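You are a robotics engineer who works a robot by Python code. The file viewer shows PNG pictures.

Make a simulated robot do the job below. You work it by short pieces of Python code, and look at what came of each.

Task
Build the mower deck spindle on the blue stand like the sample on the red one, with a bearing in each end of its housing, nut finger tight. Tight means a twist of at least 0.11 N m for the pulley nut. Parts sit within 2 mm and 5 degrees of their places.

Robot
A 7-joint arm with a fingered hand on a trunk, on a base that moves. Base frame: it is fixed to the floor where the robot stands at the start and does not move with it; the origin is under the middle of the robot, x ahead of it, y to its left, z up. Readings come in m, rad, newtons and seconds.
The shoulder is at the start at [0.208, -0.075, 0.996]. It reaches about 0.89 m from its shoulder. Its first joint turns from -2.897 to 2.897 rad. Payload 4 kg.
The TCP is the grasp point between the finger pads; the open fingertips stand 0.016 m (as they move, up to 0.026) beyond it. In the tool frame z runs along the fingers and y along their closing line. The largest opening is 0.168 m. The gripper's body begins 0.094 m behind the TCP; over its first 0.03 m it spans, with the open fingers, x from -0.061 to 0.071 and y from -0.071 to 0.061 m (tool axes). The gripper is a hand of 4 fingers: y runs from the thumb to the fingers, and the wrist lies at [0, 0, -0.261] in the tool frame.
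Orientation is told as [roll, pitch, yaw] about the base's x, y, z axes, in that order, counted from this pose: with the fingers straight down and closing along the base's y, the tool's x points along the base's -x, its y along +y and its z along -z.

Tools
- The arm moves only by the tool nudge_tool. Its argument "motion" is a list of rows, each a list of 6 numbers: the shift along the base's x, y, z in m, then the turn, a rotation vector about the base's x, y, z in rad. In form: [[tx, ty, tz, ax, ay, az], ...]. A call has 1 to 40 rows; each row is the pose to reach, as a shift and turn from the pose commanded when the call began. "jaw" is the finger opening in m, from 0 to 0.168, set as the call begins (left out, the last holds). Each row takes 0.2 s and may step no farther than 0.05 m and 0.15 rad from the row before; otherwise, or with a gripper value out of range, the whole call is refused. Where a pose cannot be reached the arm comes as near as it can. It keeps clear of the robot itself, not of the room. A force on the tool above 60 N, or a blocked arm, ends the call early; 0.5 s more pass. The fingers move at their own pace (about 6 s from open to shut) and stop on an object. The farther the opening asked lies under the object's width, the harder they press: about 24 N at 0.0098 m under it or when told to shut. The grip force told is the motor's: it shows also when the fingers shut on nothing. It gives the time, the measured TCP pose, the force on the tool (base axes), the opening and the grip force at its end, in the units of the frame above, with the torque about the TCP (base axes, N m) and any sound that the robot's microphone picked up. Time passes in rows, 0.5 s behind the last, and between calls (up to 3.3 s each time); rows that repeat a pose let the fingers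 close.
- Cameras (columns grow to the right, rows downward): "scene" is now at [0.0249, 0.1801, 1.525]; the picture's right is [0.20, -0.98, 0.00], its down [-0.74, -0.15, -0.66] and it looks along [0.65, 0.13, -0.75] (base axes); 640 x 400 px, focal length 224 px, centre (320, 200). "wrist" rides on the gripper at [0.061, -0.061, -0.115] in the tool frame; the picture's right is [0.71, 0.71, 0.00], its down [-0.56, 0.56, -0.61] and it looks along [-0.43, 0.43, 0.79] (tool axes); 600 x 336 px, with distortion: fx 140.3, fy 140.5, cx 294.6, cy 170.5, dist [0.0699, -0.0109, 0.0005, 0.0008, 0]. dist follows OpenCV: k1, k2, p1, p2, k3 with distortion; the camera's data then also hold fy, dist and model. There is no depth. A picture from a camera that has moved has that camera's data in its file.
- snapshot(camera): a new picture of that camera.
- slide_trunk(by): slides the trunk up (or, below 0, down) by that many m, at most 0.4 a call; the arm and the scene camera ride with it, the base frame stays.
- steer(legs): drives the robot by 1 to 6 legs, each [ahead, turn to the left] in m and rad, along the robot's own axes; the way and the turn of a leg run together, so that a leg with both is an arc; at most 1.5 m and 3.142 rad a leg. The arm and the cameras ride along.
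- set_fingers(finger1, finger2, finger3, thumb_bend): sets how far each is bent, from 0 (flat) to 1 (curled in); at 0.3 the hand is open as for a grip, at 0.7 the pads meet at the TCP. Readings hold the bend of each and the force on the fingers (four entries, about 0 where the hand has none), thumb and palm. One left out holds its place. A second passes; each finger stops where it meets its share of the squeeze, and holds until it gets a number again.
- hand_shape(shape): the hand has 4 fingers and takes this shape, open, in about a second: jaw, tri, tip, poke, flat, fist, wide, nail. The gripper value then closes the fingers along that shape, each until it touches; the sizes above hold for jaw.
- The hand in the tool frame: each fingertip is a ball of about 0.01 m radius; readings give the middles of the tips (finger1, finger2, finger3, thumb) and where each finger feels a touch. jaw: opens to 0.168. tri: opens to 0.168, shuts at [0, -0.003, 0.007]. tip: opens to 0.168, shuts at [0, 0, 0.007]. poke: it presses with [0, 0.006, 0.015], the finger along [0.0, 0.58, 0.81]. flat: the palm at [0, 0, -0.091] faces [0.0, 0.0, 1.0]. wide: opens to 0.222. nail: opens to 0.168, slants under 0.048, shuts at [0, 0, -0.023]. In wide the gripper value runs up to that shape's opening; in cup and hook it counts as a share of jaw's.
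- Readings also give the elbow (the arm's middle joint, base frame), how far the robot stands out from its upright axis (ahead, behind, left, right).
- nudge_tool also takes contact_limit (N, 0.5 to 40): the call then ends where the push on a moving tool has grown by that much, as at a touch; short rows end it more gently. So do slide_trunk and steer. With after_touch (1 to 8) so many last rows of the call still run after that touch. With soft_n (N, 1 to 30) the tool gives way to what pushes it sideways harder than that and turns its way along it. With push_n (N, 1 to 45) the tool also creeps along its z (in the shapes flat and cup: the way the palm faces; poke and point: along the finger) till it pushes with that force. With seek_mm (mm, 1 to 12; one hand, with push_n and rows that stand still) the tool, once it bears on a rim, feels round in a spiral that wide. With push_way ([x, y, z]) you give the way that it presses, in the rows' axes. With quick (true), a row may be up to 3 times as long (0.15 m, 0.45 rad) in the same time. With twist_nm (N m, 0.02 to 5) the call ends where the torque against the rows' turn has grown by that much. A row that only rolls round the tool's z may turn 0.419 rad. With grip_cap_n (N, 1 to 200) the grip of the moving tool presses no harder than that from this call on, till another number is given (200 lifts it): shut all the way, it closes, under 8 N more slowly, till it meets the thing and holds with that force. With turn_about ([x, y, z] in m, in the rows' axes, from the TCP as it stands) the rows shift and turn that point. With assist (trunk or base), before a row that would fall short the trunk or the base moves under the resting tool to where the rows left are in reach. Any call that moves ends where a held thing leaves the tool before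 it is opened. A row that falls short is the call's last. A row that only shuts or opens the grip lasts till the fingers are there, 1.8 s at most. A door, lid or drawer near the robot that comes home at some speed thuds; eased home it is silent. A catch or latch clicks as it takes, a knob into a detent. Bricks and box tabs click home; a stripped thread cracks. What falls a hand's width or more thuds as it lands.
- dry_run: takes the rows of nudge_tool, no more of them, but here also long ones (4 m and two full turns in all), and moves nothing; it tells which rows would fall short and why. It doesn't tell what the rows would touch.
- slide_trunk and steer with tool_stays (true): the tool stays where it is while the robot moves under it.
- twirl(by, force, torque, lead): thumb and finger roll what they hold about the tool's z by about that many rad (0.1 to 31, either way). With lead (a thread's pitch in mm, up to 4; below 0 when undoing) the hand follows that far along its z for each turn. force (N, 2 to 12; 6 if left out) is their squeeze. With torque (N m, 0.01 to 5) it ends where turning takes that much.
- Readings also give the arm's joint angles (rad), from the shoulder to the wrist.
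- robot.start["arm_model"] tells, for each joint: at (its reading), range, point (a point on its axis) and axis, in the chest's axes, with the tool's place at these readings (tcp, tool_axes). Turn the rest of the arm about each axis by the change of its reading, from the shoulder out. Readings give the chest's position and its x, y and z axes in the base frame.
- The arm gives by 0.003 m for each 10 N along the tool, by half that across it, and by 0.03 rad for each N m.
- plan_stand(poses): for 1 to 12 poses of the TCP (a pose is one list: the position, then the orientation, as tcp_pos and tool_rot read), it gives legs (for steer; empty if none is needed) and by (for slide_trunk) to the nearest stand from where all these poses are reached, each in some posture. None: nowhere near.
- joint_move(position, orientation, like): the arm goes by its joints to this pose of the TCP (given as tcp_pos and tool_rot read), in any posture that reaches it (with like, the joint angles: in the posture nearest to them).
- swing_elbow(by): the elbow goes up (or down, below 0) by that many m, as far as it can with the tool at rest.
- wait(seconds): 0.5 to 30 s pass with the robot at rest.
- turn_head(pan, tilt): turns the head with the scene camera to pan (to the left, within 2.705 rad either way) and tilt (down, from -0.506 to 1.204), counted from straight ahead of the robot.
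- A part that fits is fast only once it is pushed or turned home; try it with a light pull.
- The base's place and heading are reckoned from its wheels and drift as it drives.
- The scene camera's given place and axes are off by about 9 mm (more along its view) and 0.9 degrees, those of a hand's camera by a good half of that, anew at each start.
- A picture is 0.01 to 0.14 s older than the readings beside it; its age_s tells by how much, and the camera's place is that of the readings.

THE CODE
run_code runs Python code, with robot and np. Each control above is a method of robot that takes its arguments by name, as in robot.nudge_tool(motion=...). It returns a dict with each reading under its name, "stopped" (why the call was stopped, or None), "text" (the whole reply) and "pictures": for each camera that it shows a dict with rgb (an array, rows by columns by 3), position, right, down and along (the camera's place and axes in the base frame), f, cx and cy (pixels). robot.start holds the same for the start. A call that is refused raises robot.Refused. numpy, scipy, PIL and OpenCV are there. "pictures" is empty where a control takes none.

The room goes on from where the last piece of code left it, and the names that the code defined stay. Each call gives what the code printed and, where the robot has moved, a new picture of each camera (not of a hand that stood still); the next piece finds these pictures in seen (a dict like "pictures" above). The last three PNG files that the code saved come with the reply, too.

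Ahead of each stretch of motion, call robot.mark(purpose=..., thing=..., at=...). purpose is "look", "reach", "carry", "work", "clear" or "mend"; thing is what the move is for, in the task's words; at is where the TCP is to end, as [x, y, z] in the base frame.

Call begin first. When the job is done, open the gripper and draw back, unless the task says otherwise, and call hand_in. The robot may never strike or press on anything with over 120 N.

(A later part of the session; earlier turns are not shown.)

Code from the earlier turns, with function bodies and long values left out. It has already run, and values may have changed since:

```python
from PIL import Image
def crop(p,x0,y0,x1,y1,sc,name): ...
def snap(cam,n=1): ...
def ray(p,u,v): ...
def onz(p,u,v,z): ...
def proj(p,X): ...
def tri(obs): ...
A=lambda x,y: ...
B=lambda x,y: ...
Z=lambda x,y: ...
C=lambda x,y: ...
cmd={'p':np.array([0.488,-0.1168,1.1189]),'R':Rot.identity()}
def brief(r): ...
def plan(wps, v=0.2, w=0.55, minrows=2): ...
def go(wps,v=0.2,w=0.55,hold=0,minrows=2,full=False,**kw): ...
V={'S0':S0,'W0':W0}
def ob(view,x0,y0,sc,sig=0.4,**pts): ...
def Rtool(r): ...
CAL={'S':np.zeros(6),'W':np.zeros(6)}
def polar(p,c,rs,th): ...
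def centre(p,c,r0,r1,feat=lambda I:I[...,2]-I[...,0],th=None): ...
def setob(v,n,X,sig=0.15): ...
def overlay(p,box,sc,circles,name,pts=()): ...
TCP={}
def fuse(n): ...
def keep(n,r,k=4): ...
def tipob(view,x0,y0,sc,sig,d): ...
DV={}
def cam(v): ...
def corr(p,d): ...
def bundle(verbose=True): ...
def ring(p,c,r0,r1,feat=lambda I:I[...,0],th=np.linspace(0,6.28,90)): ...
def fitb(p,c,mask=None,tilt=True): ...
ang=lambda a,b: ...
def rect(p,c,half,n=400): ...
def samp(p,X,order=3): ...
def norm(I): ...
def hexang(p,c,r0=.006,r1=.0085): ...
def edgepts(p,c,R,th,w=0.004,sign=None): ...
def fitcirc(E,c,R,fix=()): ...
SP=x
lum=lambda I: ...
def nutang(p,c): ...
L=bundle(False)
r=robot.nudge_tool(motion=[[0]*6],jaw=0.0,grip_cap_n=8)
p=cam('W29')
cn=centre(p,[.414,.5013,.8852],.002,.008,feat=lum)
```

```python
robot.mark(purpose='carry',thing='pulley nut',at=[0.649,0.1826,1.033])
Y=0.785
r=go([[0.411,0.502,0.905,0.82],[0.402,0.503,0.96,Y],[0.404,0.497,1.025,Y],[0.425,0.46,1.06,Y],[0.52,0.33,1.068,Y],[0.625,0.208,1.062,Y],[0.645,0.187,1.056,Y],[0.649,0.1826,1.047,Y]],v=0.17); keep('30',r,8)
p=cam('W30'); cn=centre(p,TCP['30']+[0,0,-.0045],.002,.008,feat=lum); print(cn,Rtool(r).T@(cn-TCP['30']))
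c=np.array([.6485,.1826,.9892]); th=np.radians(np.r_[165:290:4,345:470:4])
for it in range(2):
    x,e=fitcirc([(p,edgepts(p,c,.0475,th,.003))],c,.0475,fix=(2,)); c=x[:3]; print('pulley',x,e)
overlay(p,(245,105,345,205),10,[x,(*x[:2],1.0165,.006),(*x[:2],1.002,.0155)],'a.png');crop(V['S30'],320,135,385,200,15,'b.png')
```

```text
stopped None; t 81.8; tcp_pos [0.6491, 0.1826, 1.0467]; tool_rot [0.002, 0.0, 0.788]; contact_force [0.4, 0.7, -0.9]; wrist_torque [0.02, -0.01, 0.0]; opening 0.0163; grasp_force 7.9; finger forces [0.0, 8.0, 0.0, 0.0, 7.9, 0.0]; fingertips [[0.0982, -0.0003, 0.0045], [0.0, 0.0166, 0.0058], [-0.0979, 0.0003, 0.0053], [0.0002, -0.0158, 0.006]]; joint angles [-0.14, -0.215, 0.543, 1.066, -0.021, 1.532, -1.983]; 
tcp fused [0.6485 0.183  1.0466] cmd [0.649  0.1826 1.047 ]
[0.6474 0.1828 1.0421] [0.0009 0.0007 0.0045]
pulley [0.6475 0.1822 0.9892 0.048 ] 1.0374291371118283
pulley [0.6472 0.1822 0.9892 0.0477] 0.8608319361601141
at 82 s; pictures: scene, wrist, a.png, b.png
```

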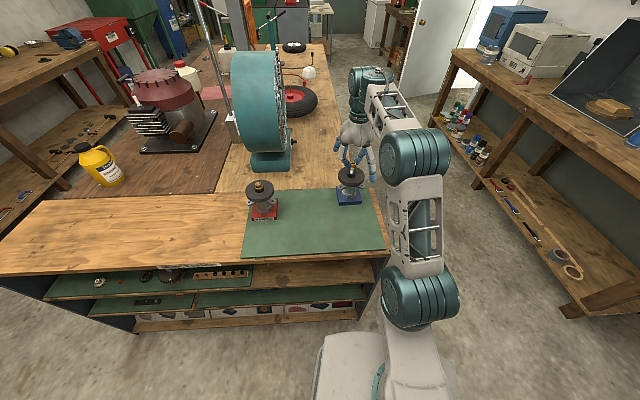

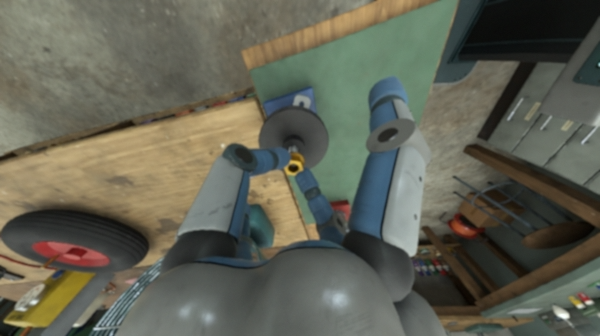

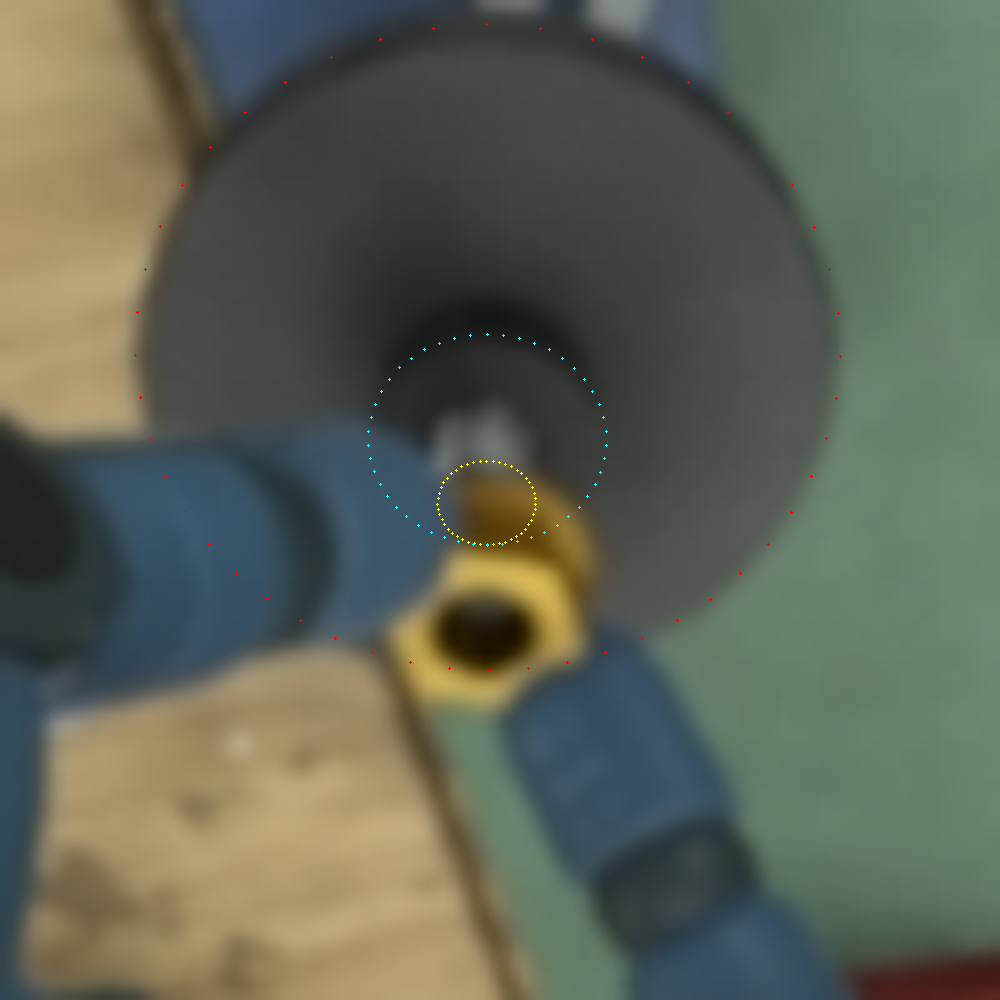

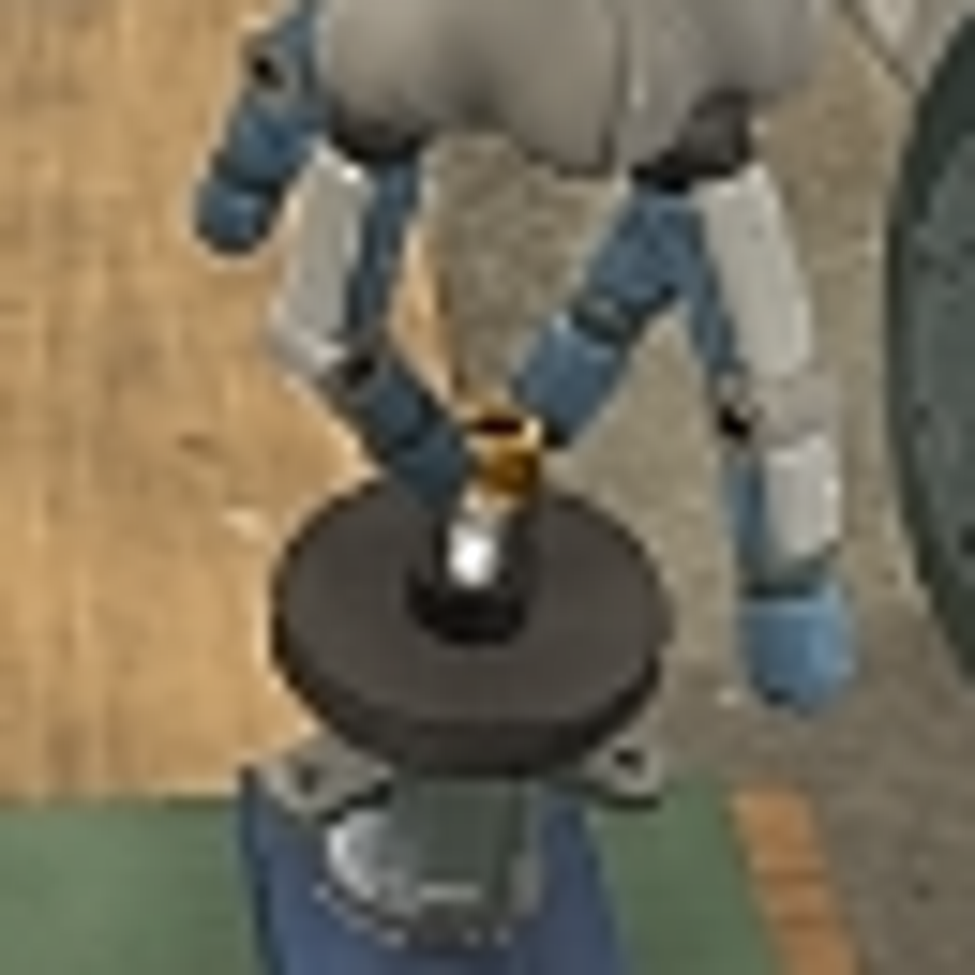

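```python
q=cam('S30'); a=onz(q,320+495/15,135+424/15,1.0421); b=onz(q,320+476/15,135+520/15,1.0165); print(a,b,onz(cam('S0'),322+424/14,162+103/14,1.0165))
if abs(a[1]-b[1])<0.0025:
    r=go([[0.6488,0.1826,1.028,Y]],v=0.012,contact_limit=3,full=True); keep('31',r,6)
    p=cam('W31'); cn=centre(p,TCP['31']+[0,0,-.0045],.002,.008,feat=lum); print(cn,Rtool(r).T@(cn-TCP['31']))
    crop(p,255,125,335,205,12,'a.png');crop(V['S31'],320,135,385,200,15,'b.png')
```

```text
[0.6486 0.1827 1.0421] [0.6449 0.184  1.0165] [0.6468 0.1821 1.0165]
t: 84.5
tcp_pos: [0.6492, 0.1825, 1.0271]
tool_rot: [0.001, 0.002, 0.788]
contact_force: [1.5, 0.5, -1.6]
wrist_torque: [-0.01, 0.02, 0.0]
opening: 0.0163
grasp_force: 8.3
shape: tip
bend: [0.27, 0.67, 0.27, 0.66]
finger forces: [0.0, 7.2, 0.0, 0.0, 8.0, 0.0]
fingertips: [[0.0982, -0.0003, 0.0045], [0.0, 0.0166, 0.0058], [-0.0979, 0.0003, 0.0053], [0.0002, -0.0158, 0.006]]
touch: [-, [-0.0006, 0.009, 0.0065], -, [0.0001, -0.0095, 0.0052]]
joint angles: [-0.129, -0.234, 0.541, 1.136, -0.002, 1.464, -1.993]
elbow: [0.3804, 0.0807, 1.2825]
joints allow a turn about the tool's z of: [5.934, -1.745]
trunk travel left (down, up): [-0.56, 0.03]
robot x, y, heading: [-0.0021, -0.0008, 0.003]
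stands out: [0.734, 0.255, 0.267, 0.267]
chest position: [-0.0001, 0.0001, 1.0761]
chest axes: [[1.0, -0.0001, -0.0002], [0.0001, 1.0, -0.0001], [0.0002, 0.0001, 1.0]]
head pan, tilt: [0.199, 0.85]
stopped in row 10: the force on the tool changed by as much as was asked; the commanded pose now lies on the row's line, as far along as the tool got
tcp fused [0.6491 0.1828 1.0266] cmd [0.6492 0.1825 1.0271]
[0.6477 0.1777 1.0221] [ 0.0046 -0.0026  0.0045]
at 85 s; pictures: scene, wrist, a.png, b.png
```

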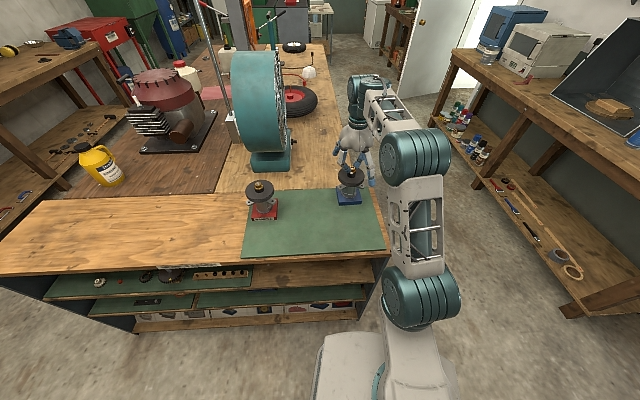

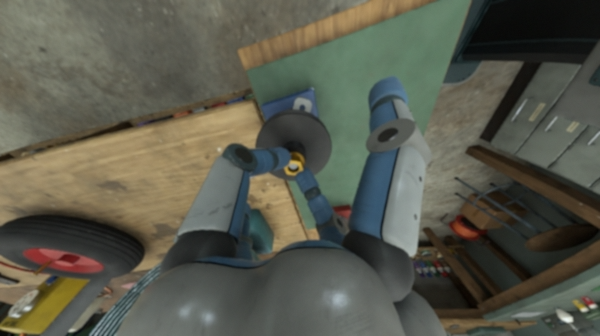

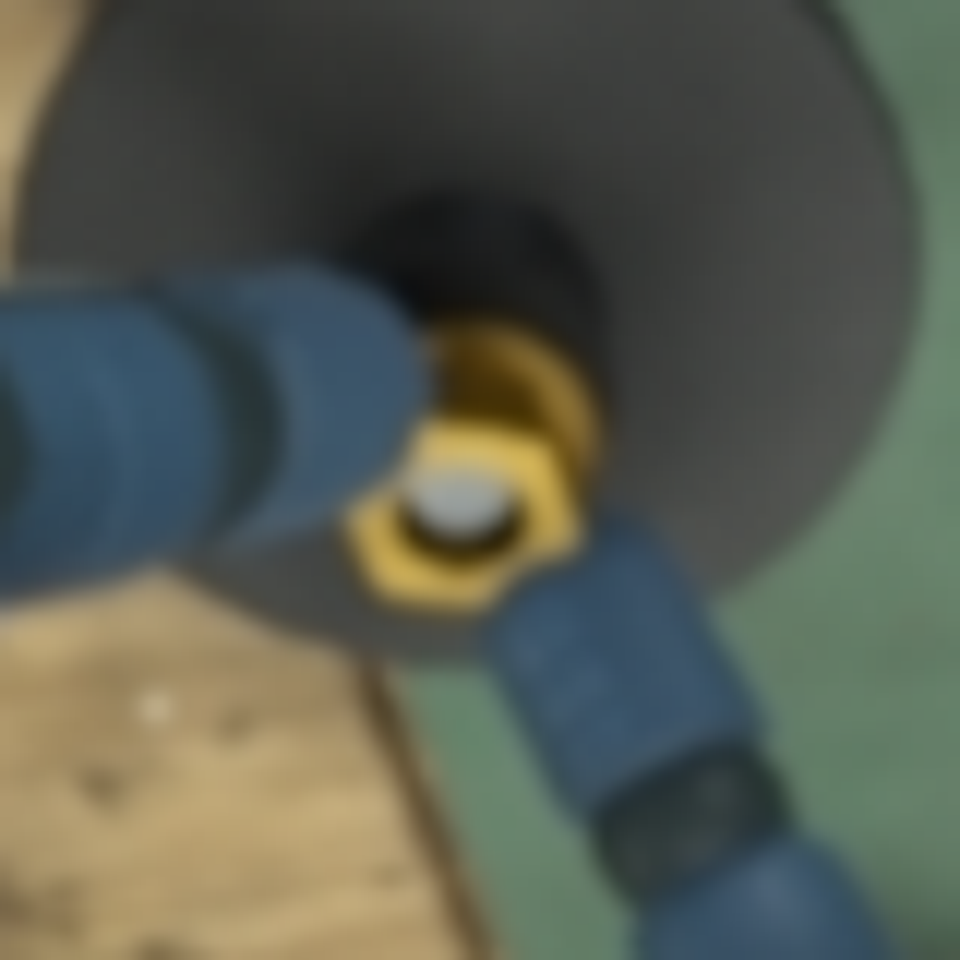

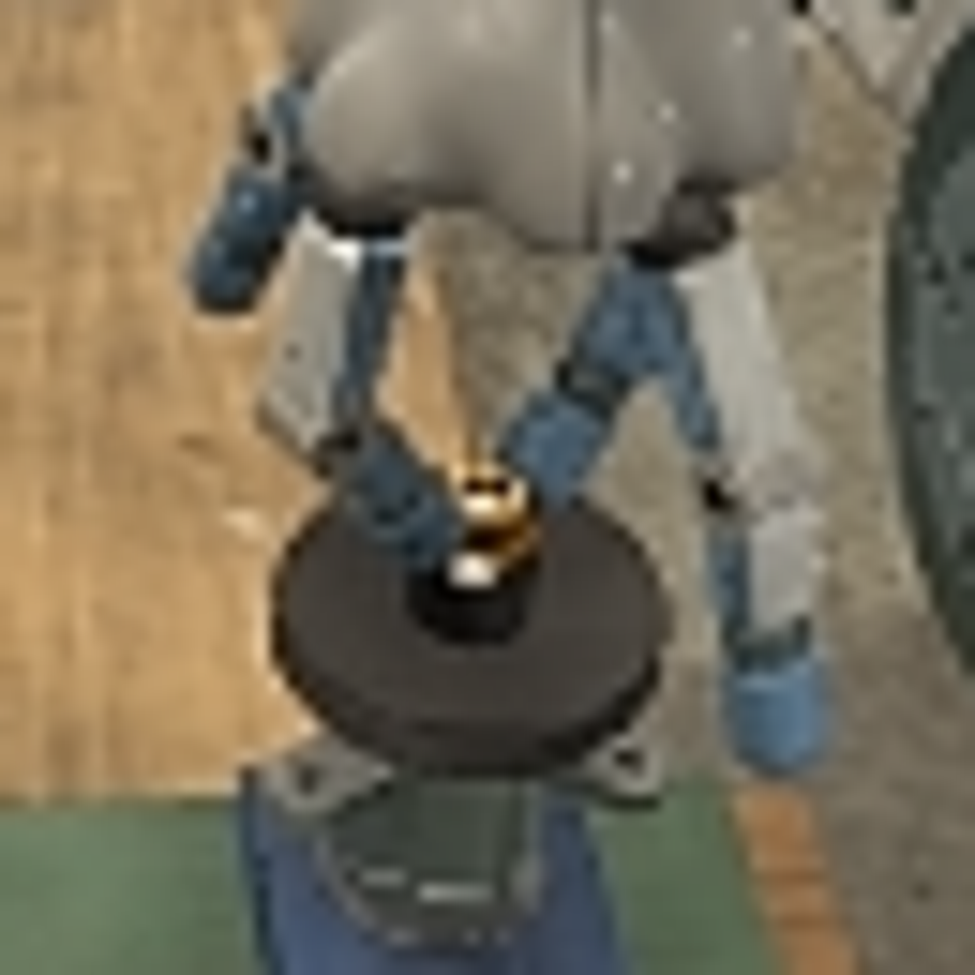

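```python
robot.mark(purpose='work',thing='pulley nut',at=[0.649,0.1826,1.019])
r=robot.twirl(by=6.28,force=6,torque=0.16,lead=1.75);print(r['text']); keep('32',r,6)
crop(V['W32'],255,125,335,205,12,'a.png');crop(V['S32'],320,135,385,200,15,'b.png')
```

```text
t: 100.9
tcp_pos: [0.649, 0.1836, 1.0267]
tool_rot: [0.004, 0.003, -2.353]
contact_force: [1.0, -0.7, 0.2]
mean force: [-0.04, 0.25, -0.51]
wrist_torque: [-0.01, 0.04, 0.02]
opening: 0.0231
grasp_force: 0.0
shape: tip
bend: [0.07, 0.64, 0.06, 0.64]
finger forces: [0.1, 0.0, 0.0, 0.1, 0.0, 0.1]
fingertips: [[0.122, -0.0002, -0.0095], [0.0005, 0.0218, 0.0067], [-0.1233, 0.0001, -0.0112], [0.0004, -0.0221, 0.0073]]
joint angles: [-0.745, 0.696, 0.716, 0.85, -0.686, 1.573, 1.517]
elbow: [0.382, 0.1227, 1.2484]
trunk travel left (down, up): [-0.56, 0.03]
robot x, y, heading: [-0.0021, -0.0008, 0.003]
stands out: [0.751, 0.255, 0.299, 0.267]
chest position: [-0.0002, 0.0001, 1.0762]
chest axes: [[1.0, 0.0, -0.0001], [0.0, 1.0, -0.0001], [0.0001, 0.0001, 1.0]]
head pan, tilt: [0.199, 0.85]
fingers rolled: 6.283
strokes: 3
tcp fused [0.6475 0.1834 1.0263] cmd [0.6492 0.1825 1.0271]
at 101 s; pictures: scene, wrist, a.png, b.png
```

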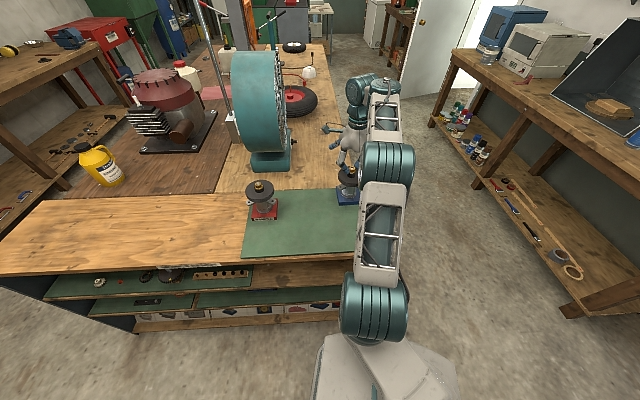

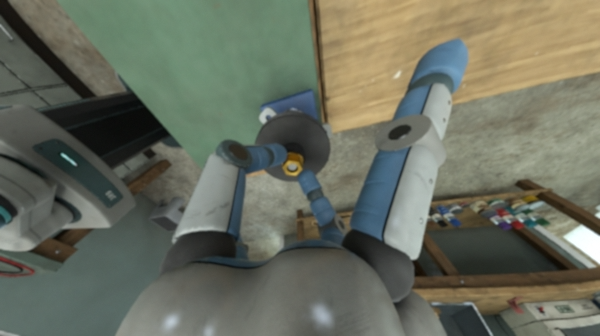

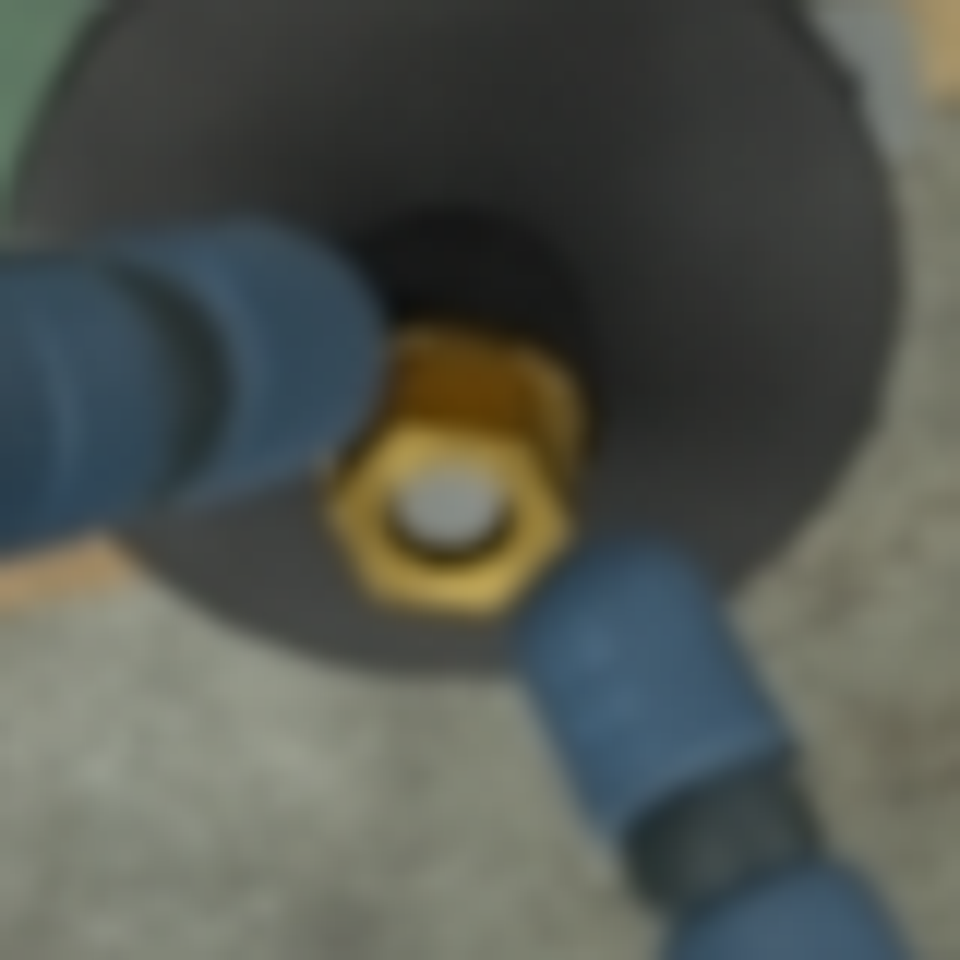

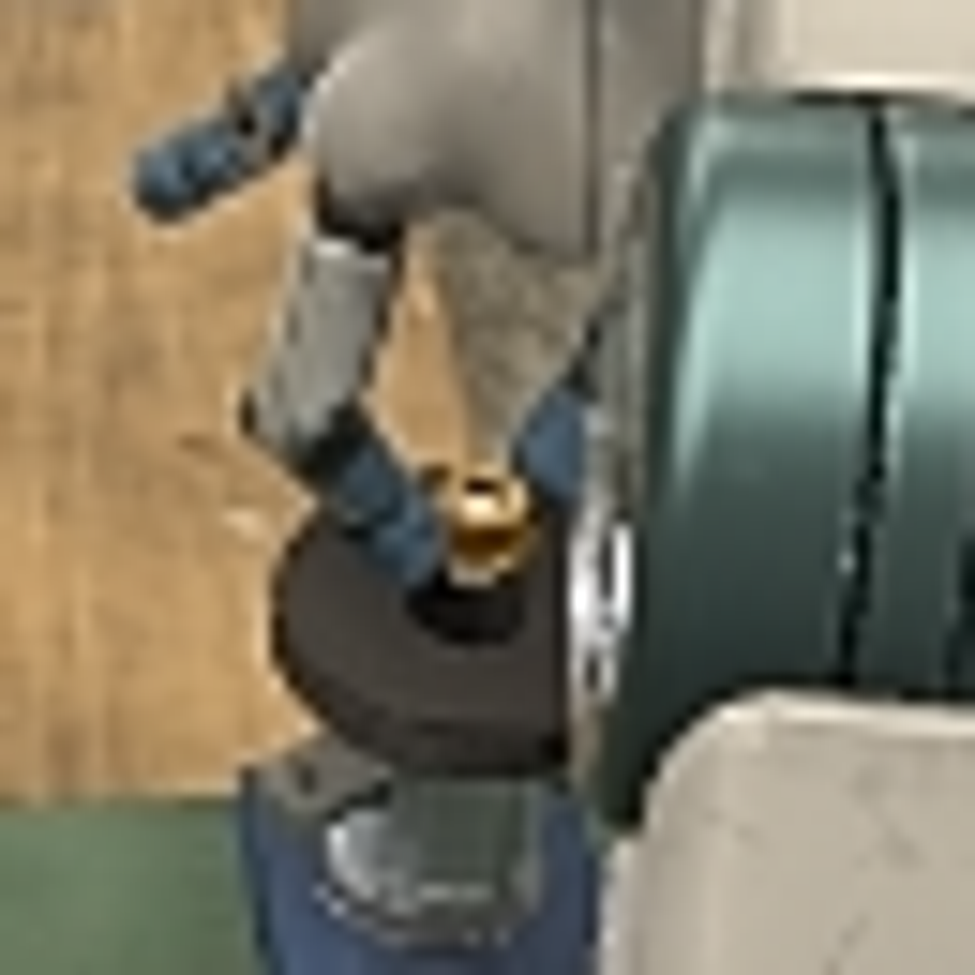

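```python
r=robot.twirl(by=28,force=6,torque=0.16,lead=1.9);print(r['text']); keep('33',r,6)
crop(V['W33'],255,125,335,205,12,'a.png');crop(V['S33'],320,135,385,200,15,'b.png')
```

```text
t: 162.1
tcp_pos: [0.6508, 0.1804, 1.02]
tool_rot: [0.003, -0.007, 1.866]
contact_force: [-0.6, 0.3, -0.1]
mean force: [0.15, -0.39, -0.08]
wrist_torque: [-0.04, 0.0, 0.02]
opening: 0.021
grasp_force: 0.0
shape: tip
bend: [0.12, 0.65, 0.11, 0.65]
finger forces: [0.0, 0.1, 0.1, 0.0, 0.0, 0.0]
fingertips: [[0.1156, 0.0, -0.0057], [0.0006, 0.0199, 0.0071], [-0.1161, -0.0007, -0.0056], [-0.0005, -0.019, 0.0074]]
joint angles: [-0.749, 0.504, 0.749, 0.817, 0.728, 1.583, 2.363]
elbow: [0.3789, 0.1615, 1.244]
trunk travel left (down, up): [-0.56, 0.03]
robot x, y, heading: [-0.0021, -0.0008, 0.003]
stands out: [0.753, 0.255, 0.307, 0.267]
chest position: [-0.0001, 0.0001, 1.0759]
chest axes: [[1.0, 0.0, -0.0001], [0.0, 1.0, -0.0001], [0.0001, 0.0001, 1.0]]
head pan, tilt: [0.199, 0.85]
fingers rolled: 21.293
strokes: 8
tcp fused [0.6506 0.1809 1.0195] cmd [0.6492 0.1825 1.0271]
at 162 s; pictures: scene, wrist, a.png, b.png
```

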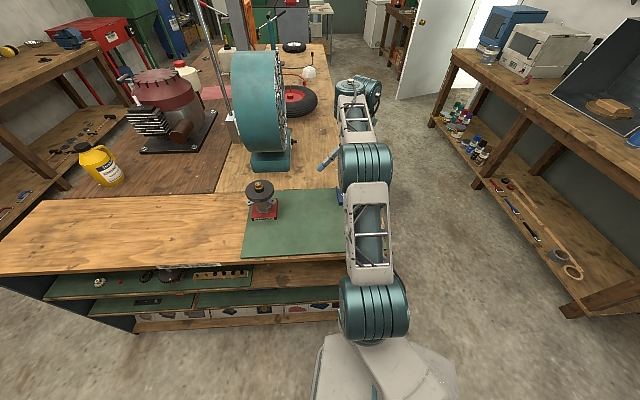

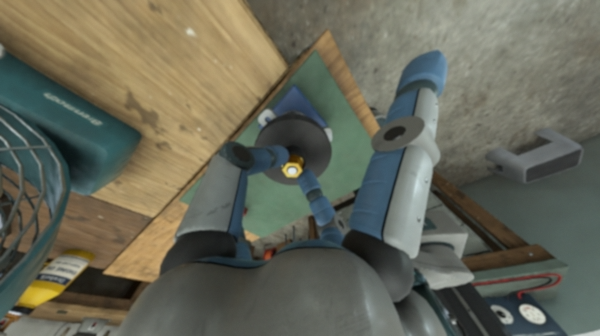

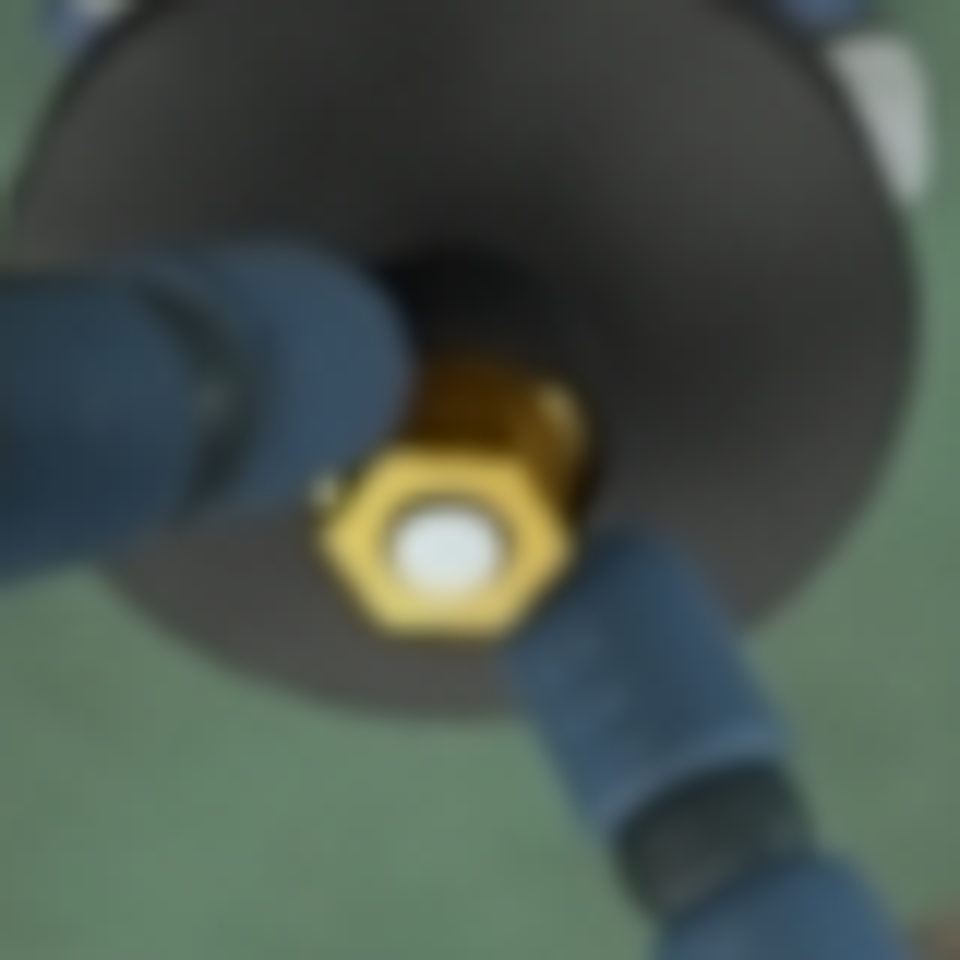

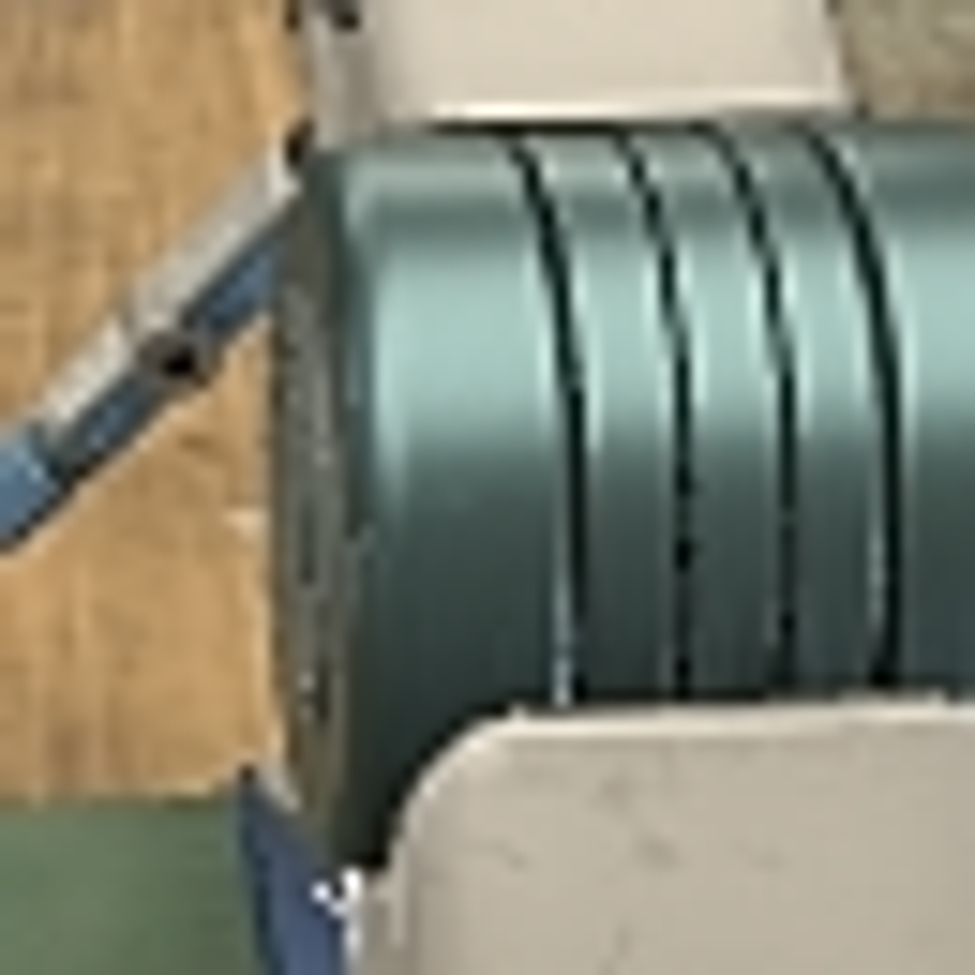

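```python
print({k:v for k,v in r.items() if k not in('text','pictures')})
p=cam('W33'); cn=centre(p,onz(p,255+446/12,125+543/12,1.015),.006,.0095,feat=lambda I:I[...,0]-I[...,2]); print(cn,Rtool(r).T@(cn-TCP['33']),nutang(p,cn))
print(onz(p,255+446/12,125+551/12,1.0165))
```

```text
{'stopped': None, 't': 162.1, 'tcp_pos': [0.6508, 0.1804, 1.02], 'tool_rot': [0.003, -0.007, 1.866], 'contact_force': [-0.6, 0.3, -0.1], 'mean force': [0.15, -0.39, -0.08], 'wrist_torque': [-0.04, 0.0, 0.02], 'opening': 0.021, 'grasp_force': 0.0, 'shape': 'tip', 'bend': [0.12, 0.65, 0.11, 0.65], 'finger forces': [0.0, 0.1, 0.1, 0.0, 0.0, 0.0], 'fingertips': [[0.1156, 0.0, -0.0057], [0.0006, 0.0199, 0.0071], [-0.1161, -0.0007, -0.0056], [-0.0005, -0.019, 0.0074]], 'joint angles': [-0.749, 0.504, 0.749, 0.817, 0.728, 1.583, 2.363], 'elbow': [0.3789, 0.1615, 1.244], 'trunk travel left (down, up)': [-0.56, 0.03], 'robot x, y, heading': [-0.0021, -0.0008, 0.003], 'stands out': [0.753, 0.255, 0.307, 0.267], 'chest position': [-0.0001, 0.0001, 1.0759], 'chest axes': [[1.0, 0.0, -0.0001], [0.0, 1.0, -0.0001], [0.0001, 0.0001, 1.0]], 'head pan, tilt': [0.199, 0.85], 'fingers rolled': 21.293, 'strokes': 8}
[0.648  0.1827 1.015 ] [-0.0025  0.0019  0.0045] (np.float64(-1.995362064111422), np.float64(17.658633480047957))
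[0.6485 0.1826 1.0165]
at 162 s; pictures: none, as the robot has not moved
```

```python
r=robot.twirl(by=6.28,force=10,torque=0.16,lead=1.5);print(r['text'],r['stopped']); keep('34',r,6)
p=cam('W34'); cn=centre(p,[.648,.1827,1.015],.006,.0095,feat=lambda I:I[...,0]-I[...,2]); print(cn,Rtool(r).T@(cn-TCP['34']),nutang(p,cn))
crop(V['W34'],255,125,335,205,12,'a.png')
```

```text
t: 180.4
tcp_pos: [0.656, 0.175, 1.0186]
tool_rot: [-0.006, -0.006, 2.656]
contact_force: [0.0, -0.4, -0.3]
mean force: [4.44, 4.25, -1.1]
wrist_torque: [-0.02, -0.03, -0.01]
opening: 0.0048
grasp_force: 9.9
shape: tip
bend: [0.21, 0.73, 0.21, 0.68]
finger forces: [0.0, 0.0, 0.1, 0.0, 0.0, 0.0]
fingertips: [[0.105, 0.0002, 0.0015], [0.0006, 0.0022, 0.0016], [-0.1041, 0.0005, 0.0019], [0.0008, -0.0107, 0.0061]]
joint angles: [-0.684, 0.429, 0.752, 0.812, 0.757, 1.583, 1.553]
elbow: [0.3847, 0.1533, 1.2404]
trunk travel left (down, up): [-0.56, 0.03]
robot x, y, heading: [-0.0022, -0.0008, 0.003]
stands out: [0.768, 0.255, 0.267, 0.267]
chest position: [-0.0003, 0.0001, 1.0759]
chest axes: [[1.0, -0.0006, 0.0], [0.0006, 1.0, -0.0001], [0.0, 0.0001, 1.0]]
head pan, tilt: [0.199, 0.85]
fingers rolled: 2.81
strokes: 2
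stopped: the grip shut on nothing the grip shut on nothing
tcp fused [0.6561 0.1757 1.0187] cmd [0.6492 0.1825 1.0271]
[0.6394 0.1876 1.015 ] [-0.0204 -0.0027  0.0038] (np.float64(-13.96470776700912), np.float64(3.3430673849765014))
at 180 s; pictures: scene, wrist, a.png
```

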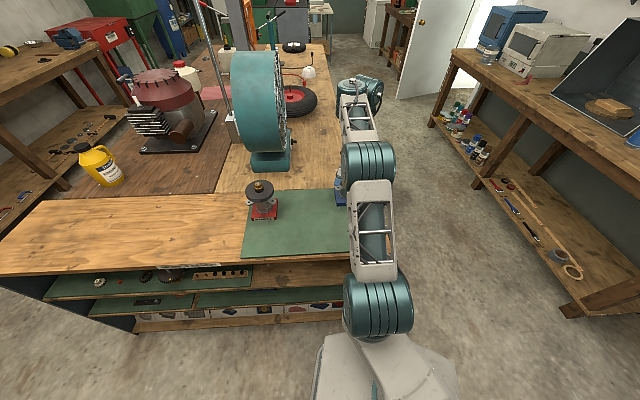

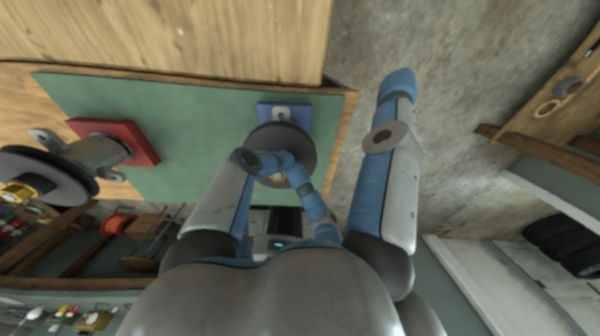

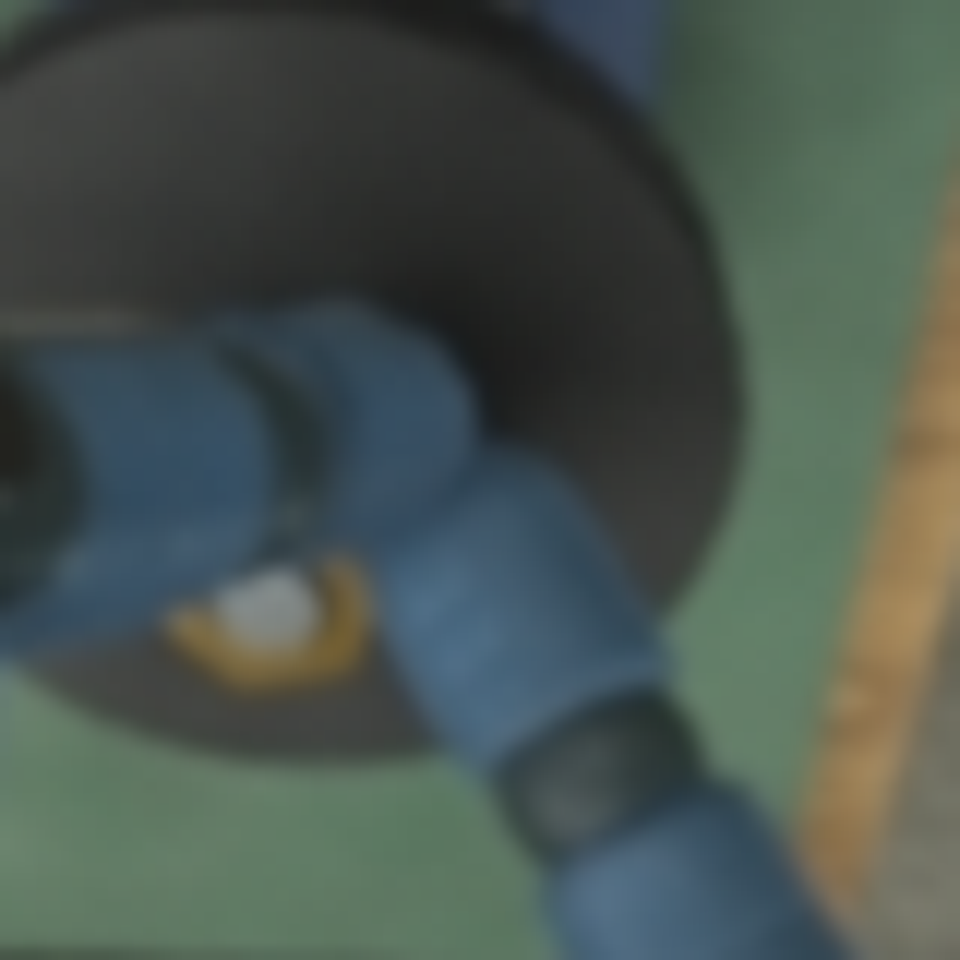

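```python
p=cam('W34'); print(onz(p,255+268/12,125+611/12,1.0165))
overlay(p,(220,70,380,200),8,[(.648,.1826,.9892,.0475),(.648,.1826,1.0165,.006)],'a.png',[L[k] for k in('stFR','stFL','matFR')]+[np.array([.648+.0457*np.cos(.269),.1826+.0457*np.sin(.269),.9522])])
overlay(p,(0,60,200,220),6,[SP],'b.png',[L[k] for k in('rFR','rFL','rNR','se2','se','stip')])
overlay(cam('W33'),(220,20,400,200),6,[(.648,.1826,.9892,.0475),(.648,.1826,1.0165,.006)],'c.png',[L[k] for k in('stFR','stFL','matFR')])
```

```text
[0.6419 0.189  1.0165]
at 180 s; pictures: a.png, b.png, c.png
```

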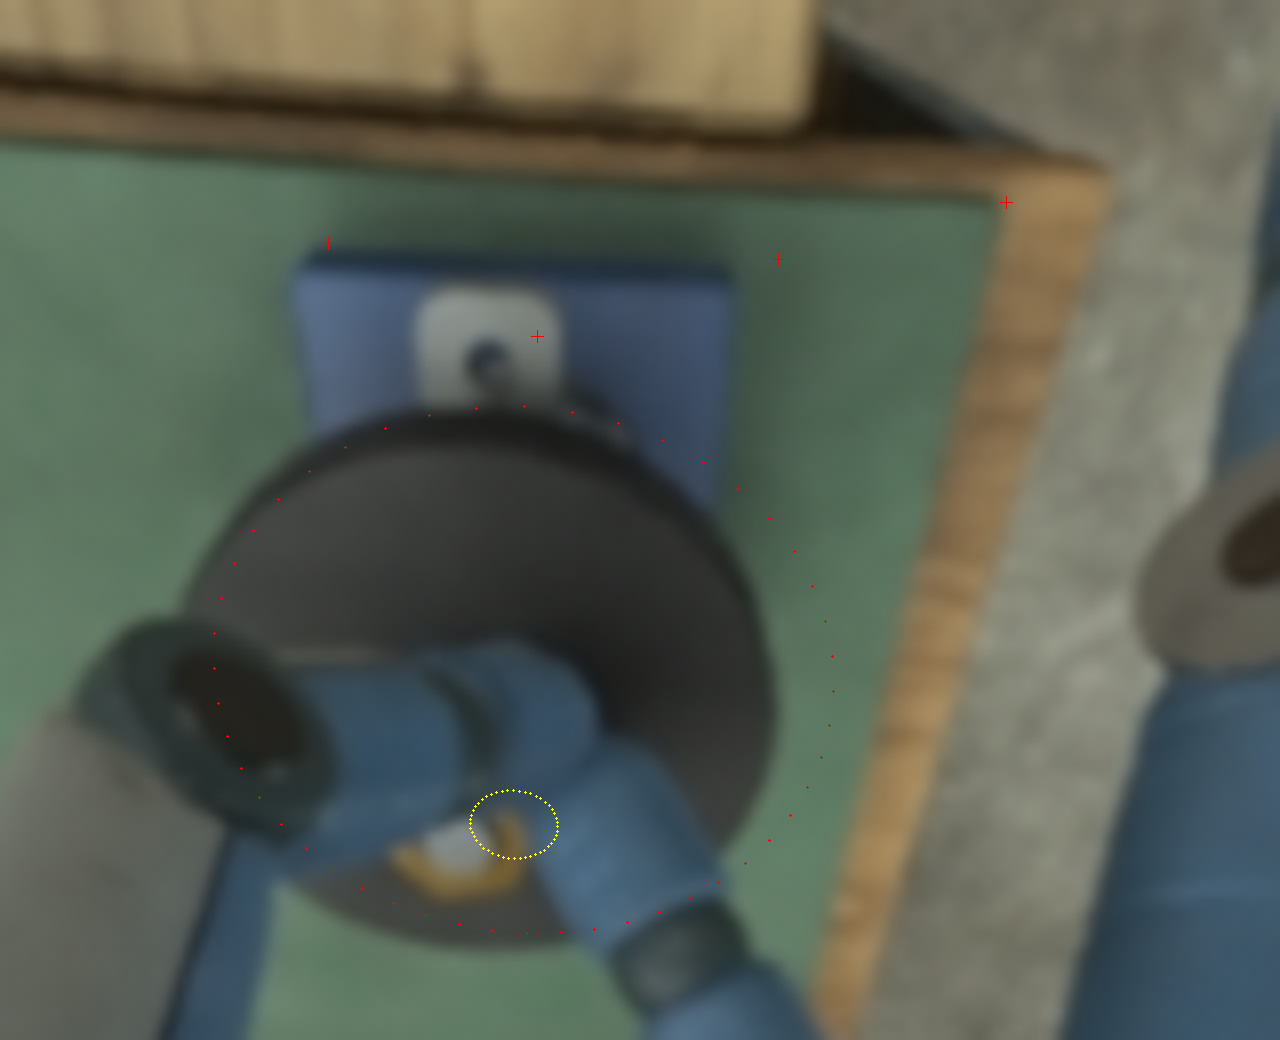

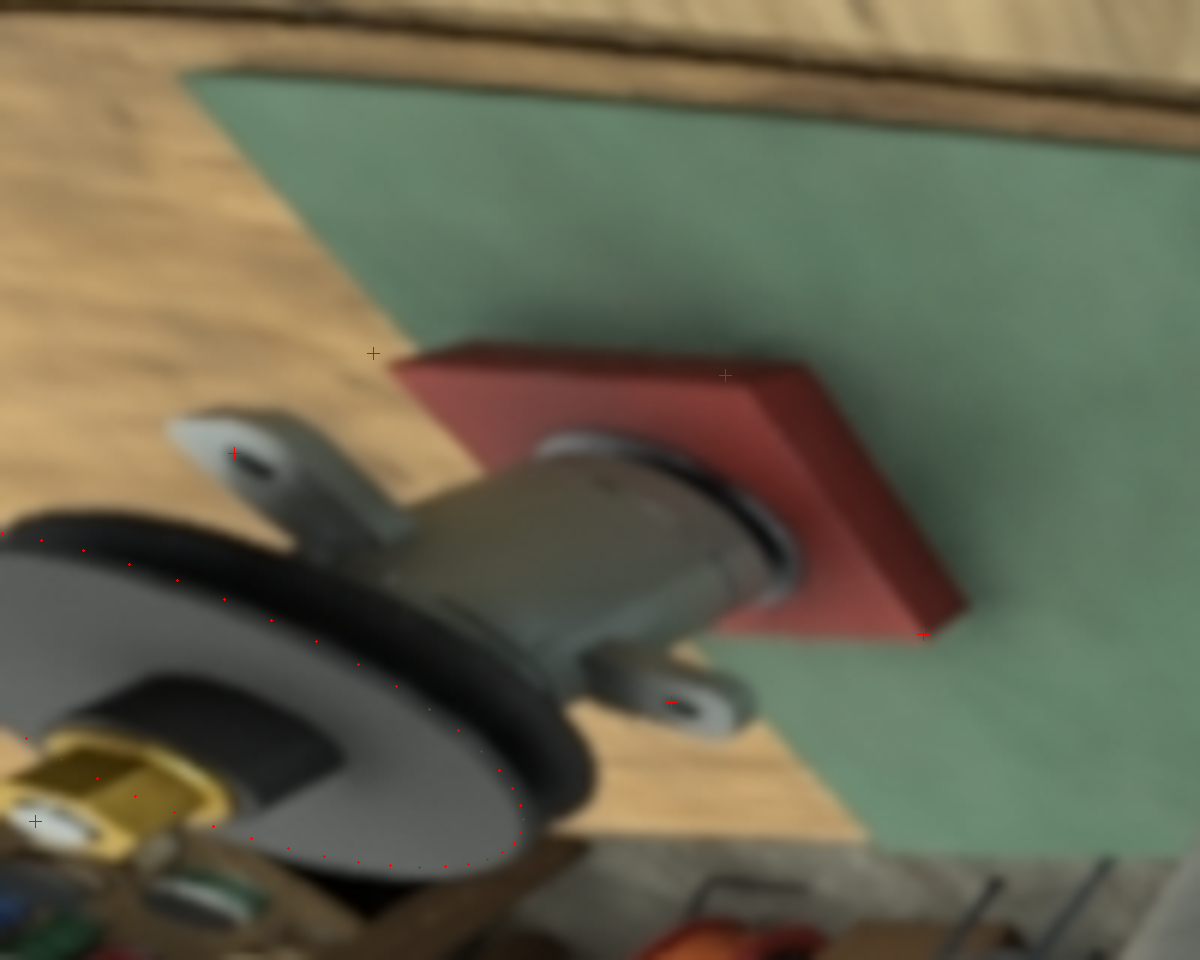

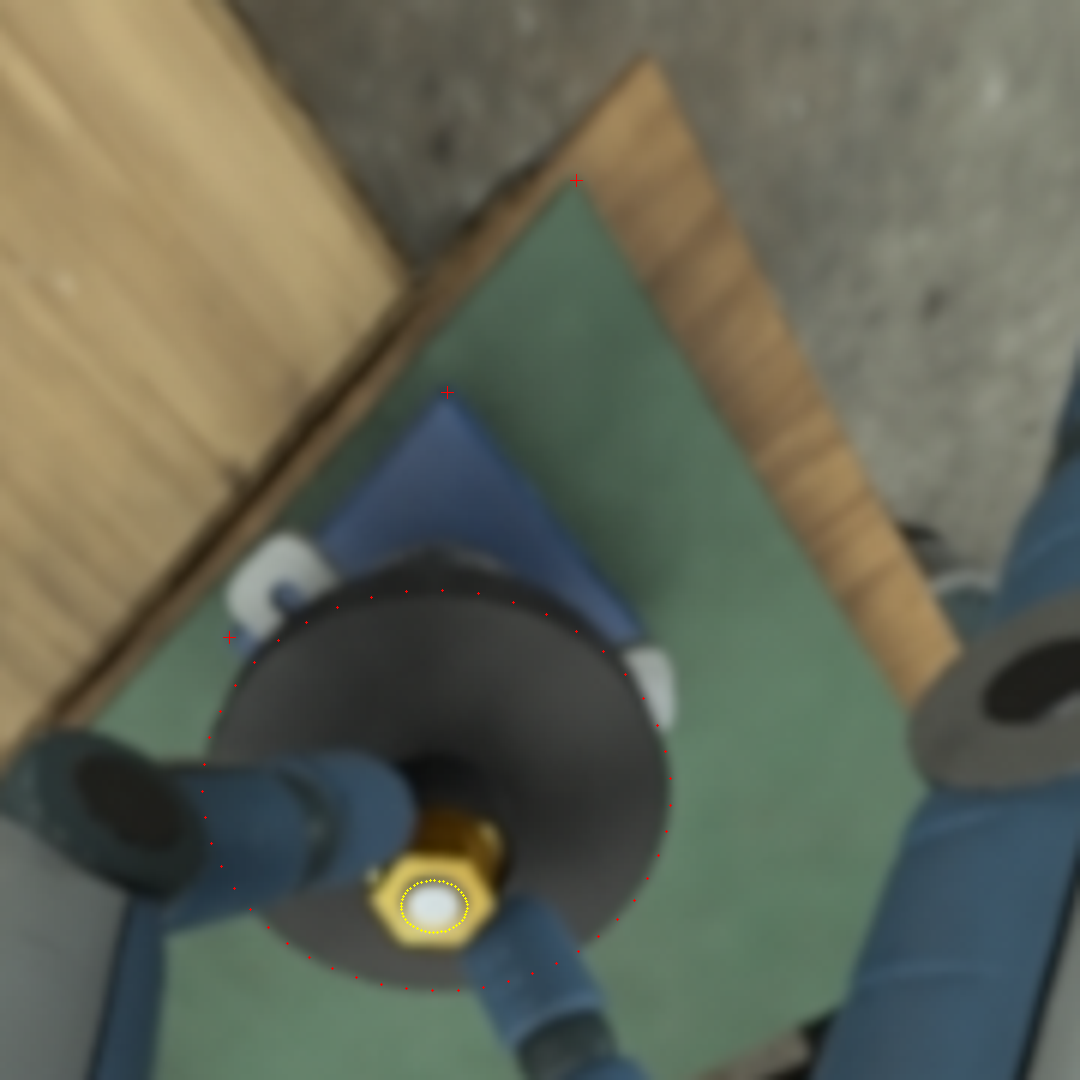

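```python
p=cam('W34'); c0=onz(p,255+268/12,125+611/12,1.0165); c0[2]=1.0152
for u,v in[(165,622),(240,688),(345,675)]:
    X=onz(p,255+u/12,125+v/12,1.0152); print(ang(X,c0)%60,np.linalg.norm(X-c0))
Image.fromarray(np.hstack([np.clip(rect(p,c0,.018,600)*1.4,0,255),np.clip(rect(cam('W33'),[.648,.1827,1.015],.018,600),0,255)]).astype(np.uint8)).save('a.png')
crop(V['W27'],0,220,130,320,9,'b.png');crop(V['W34'],0,160,70,220,14,'c.png')
```

```text
1.2167771162590384 0.010347718209843107
58.387463254636714 0.011525954583018125
52.972664201109026 0.011276282048074947
at 180 s; pictures: a.png, b.png, c.png
```

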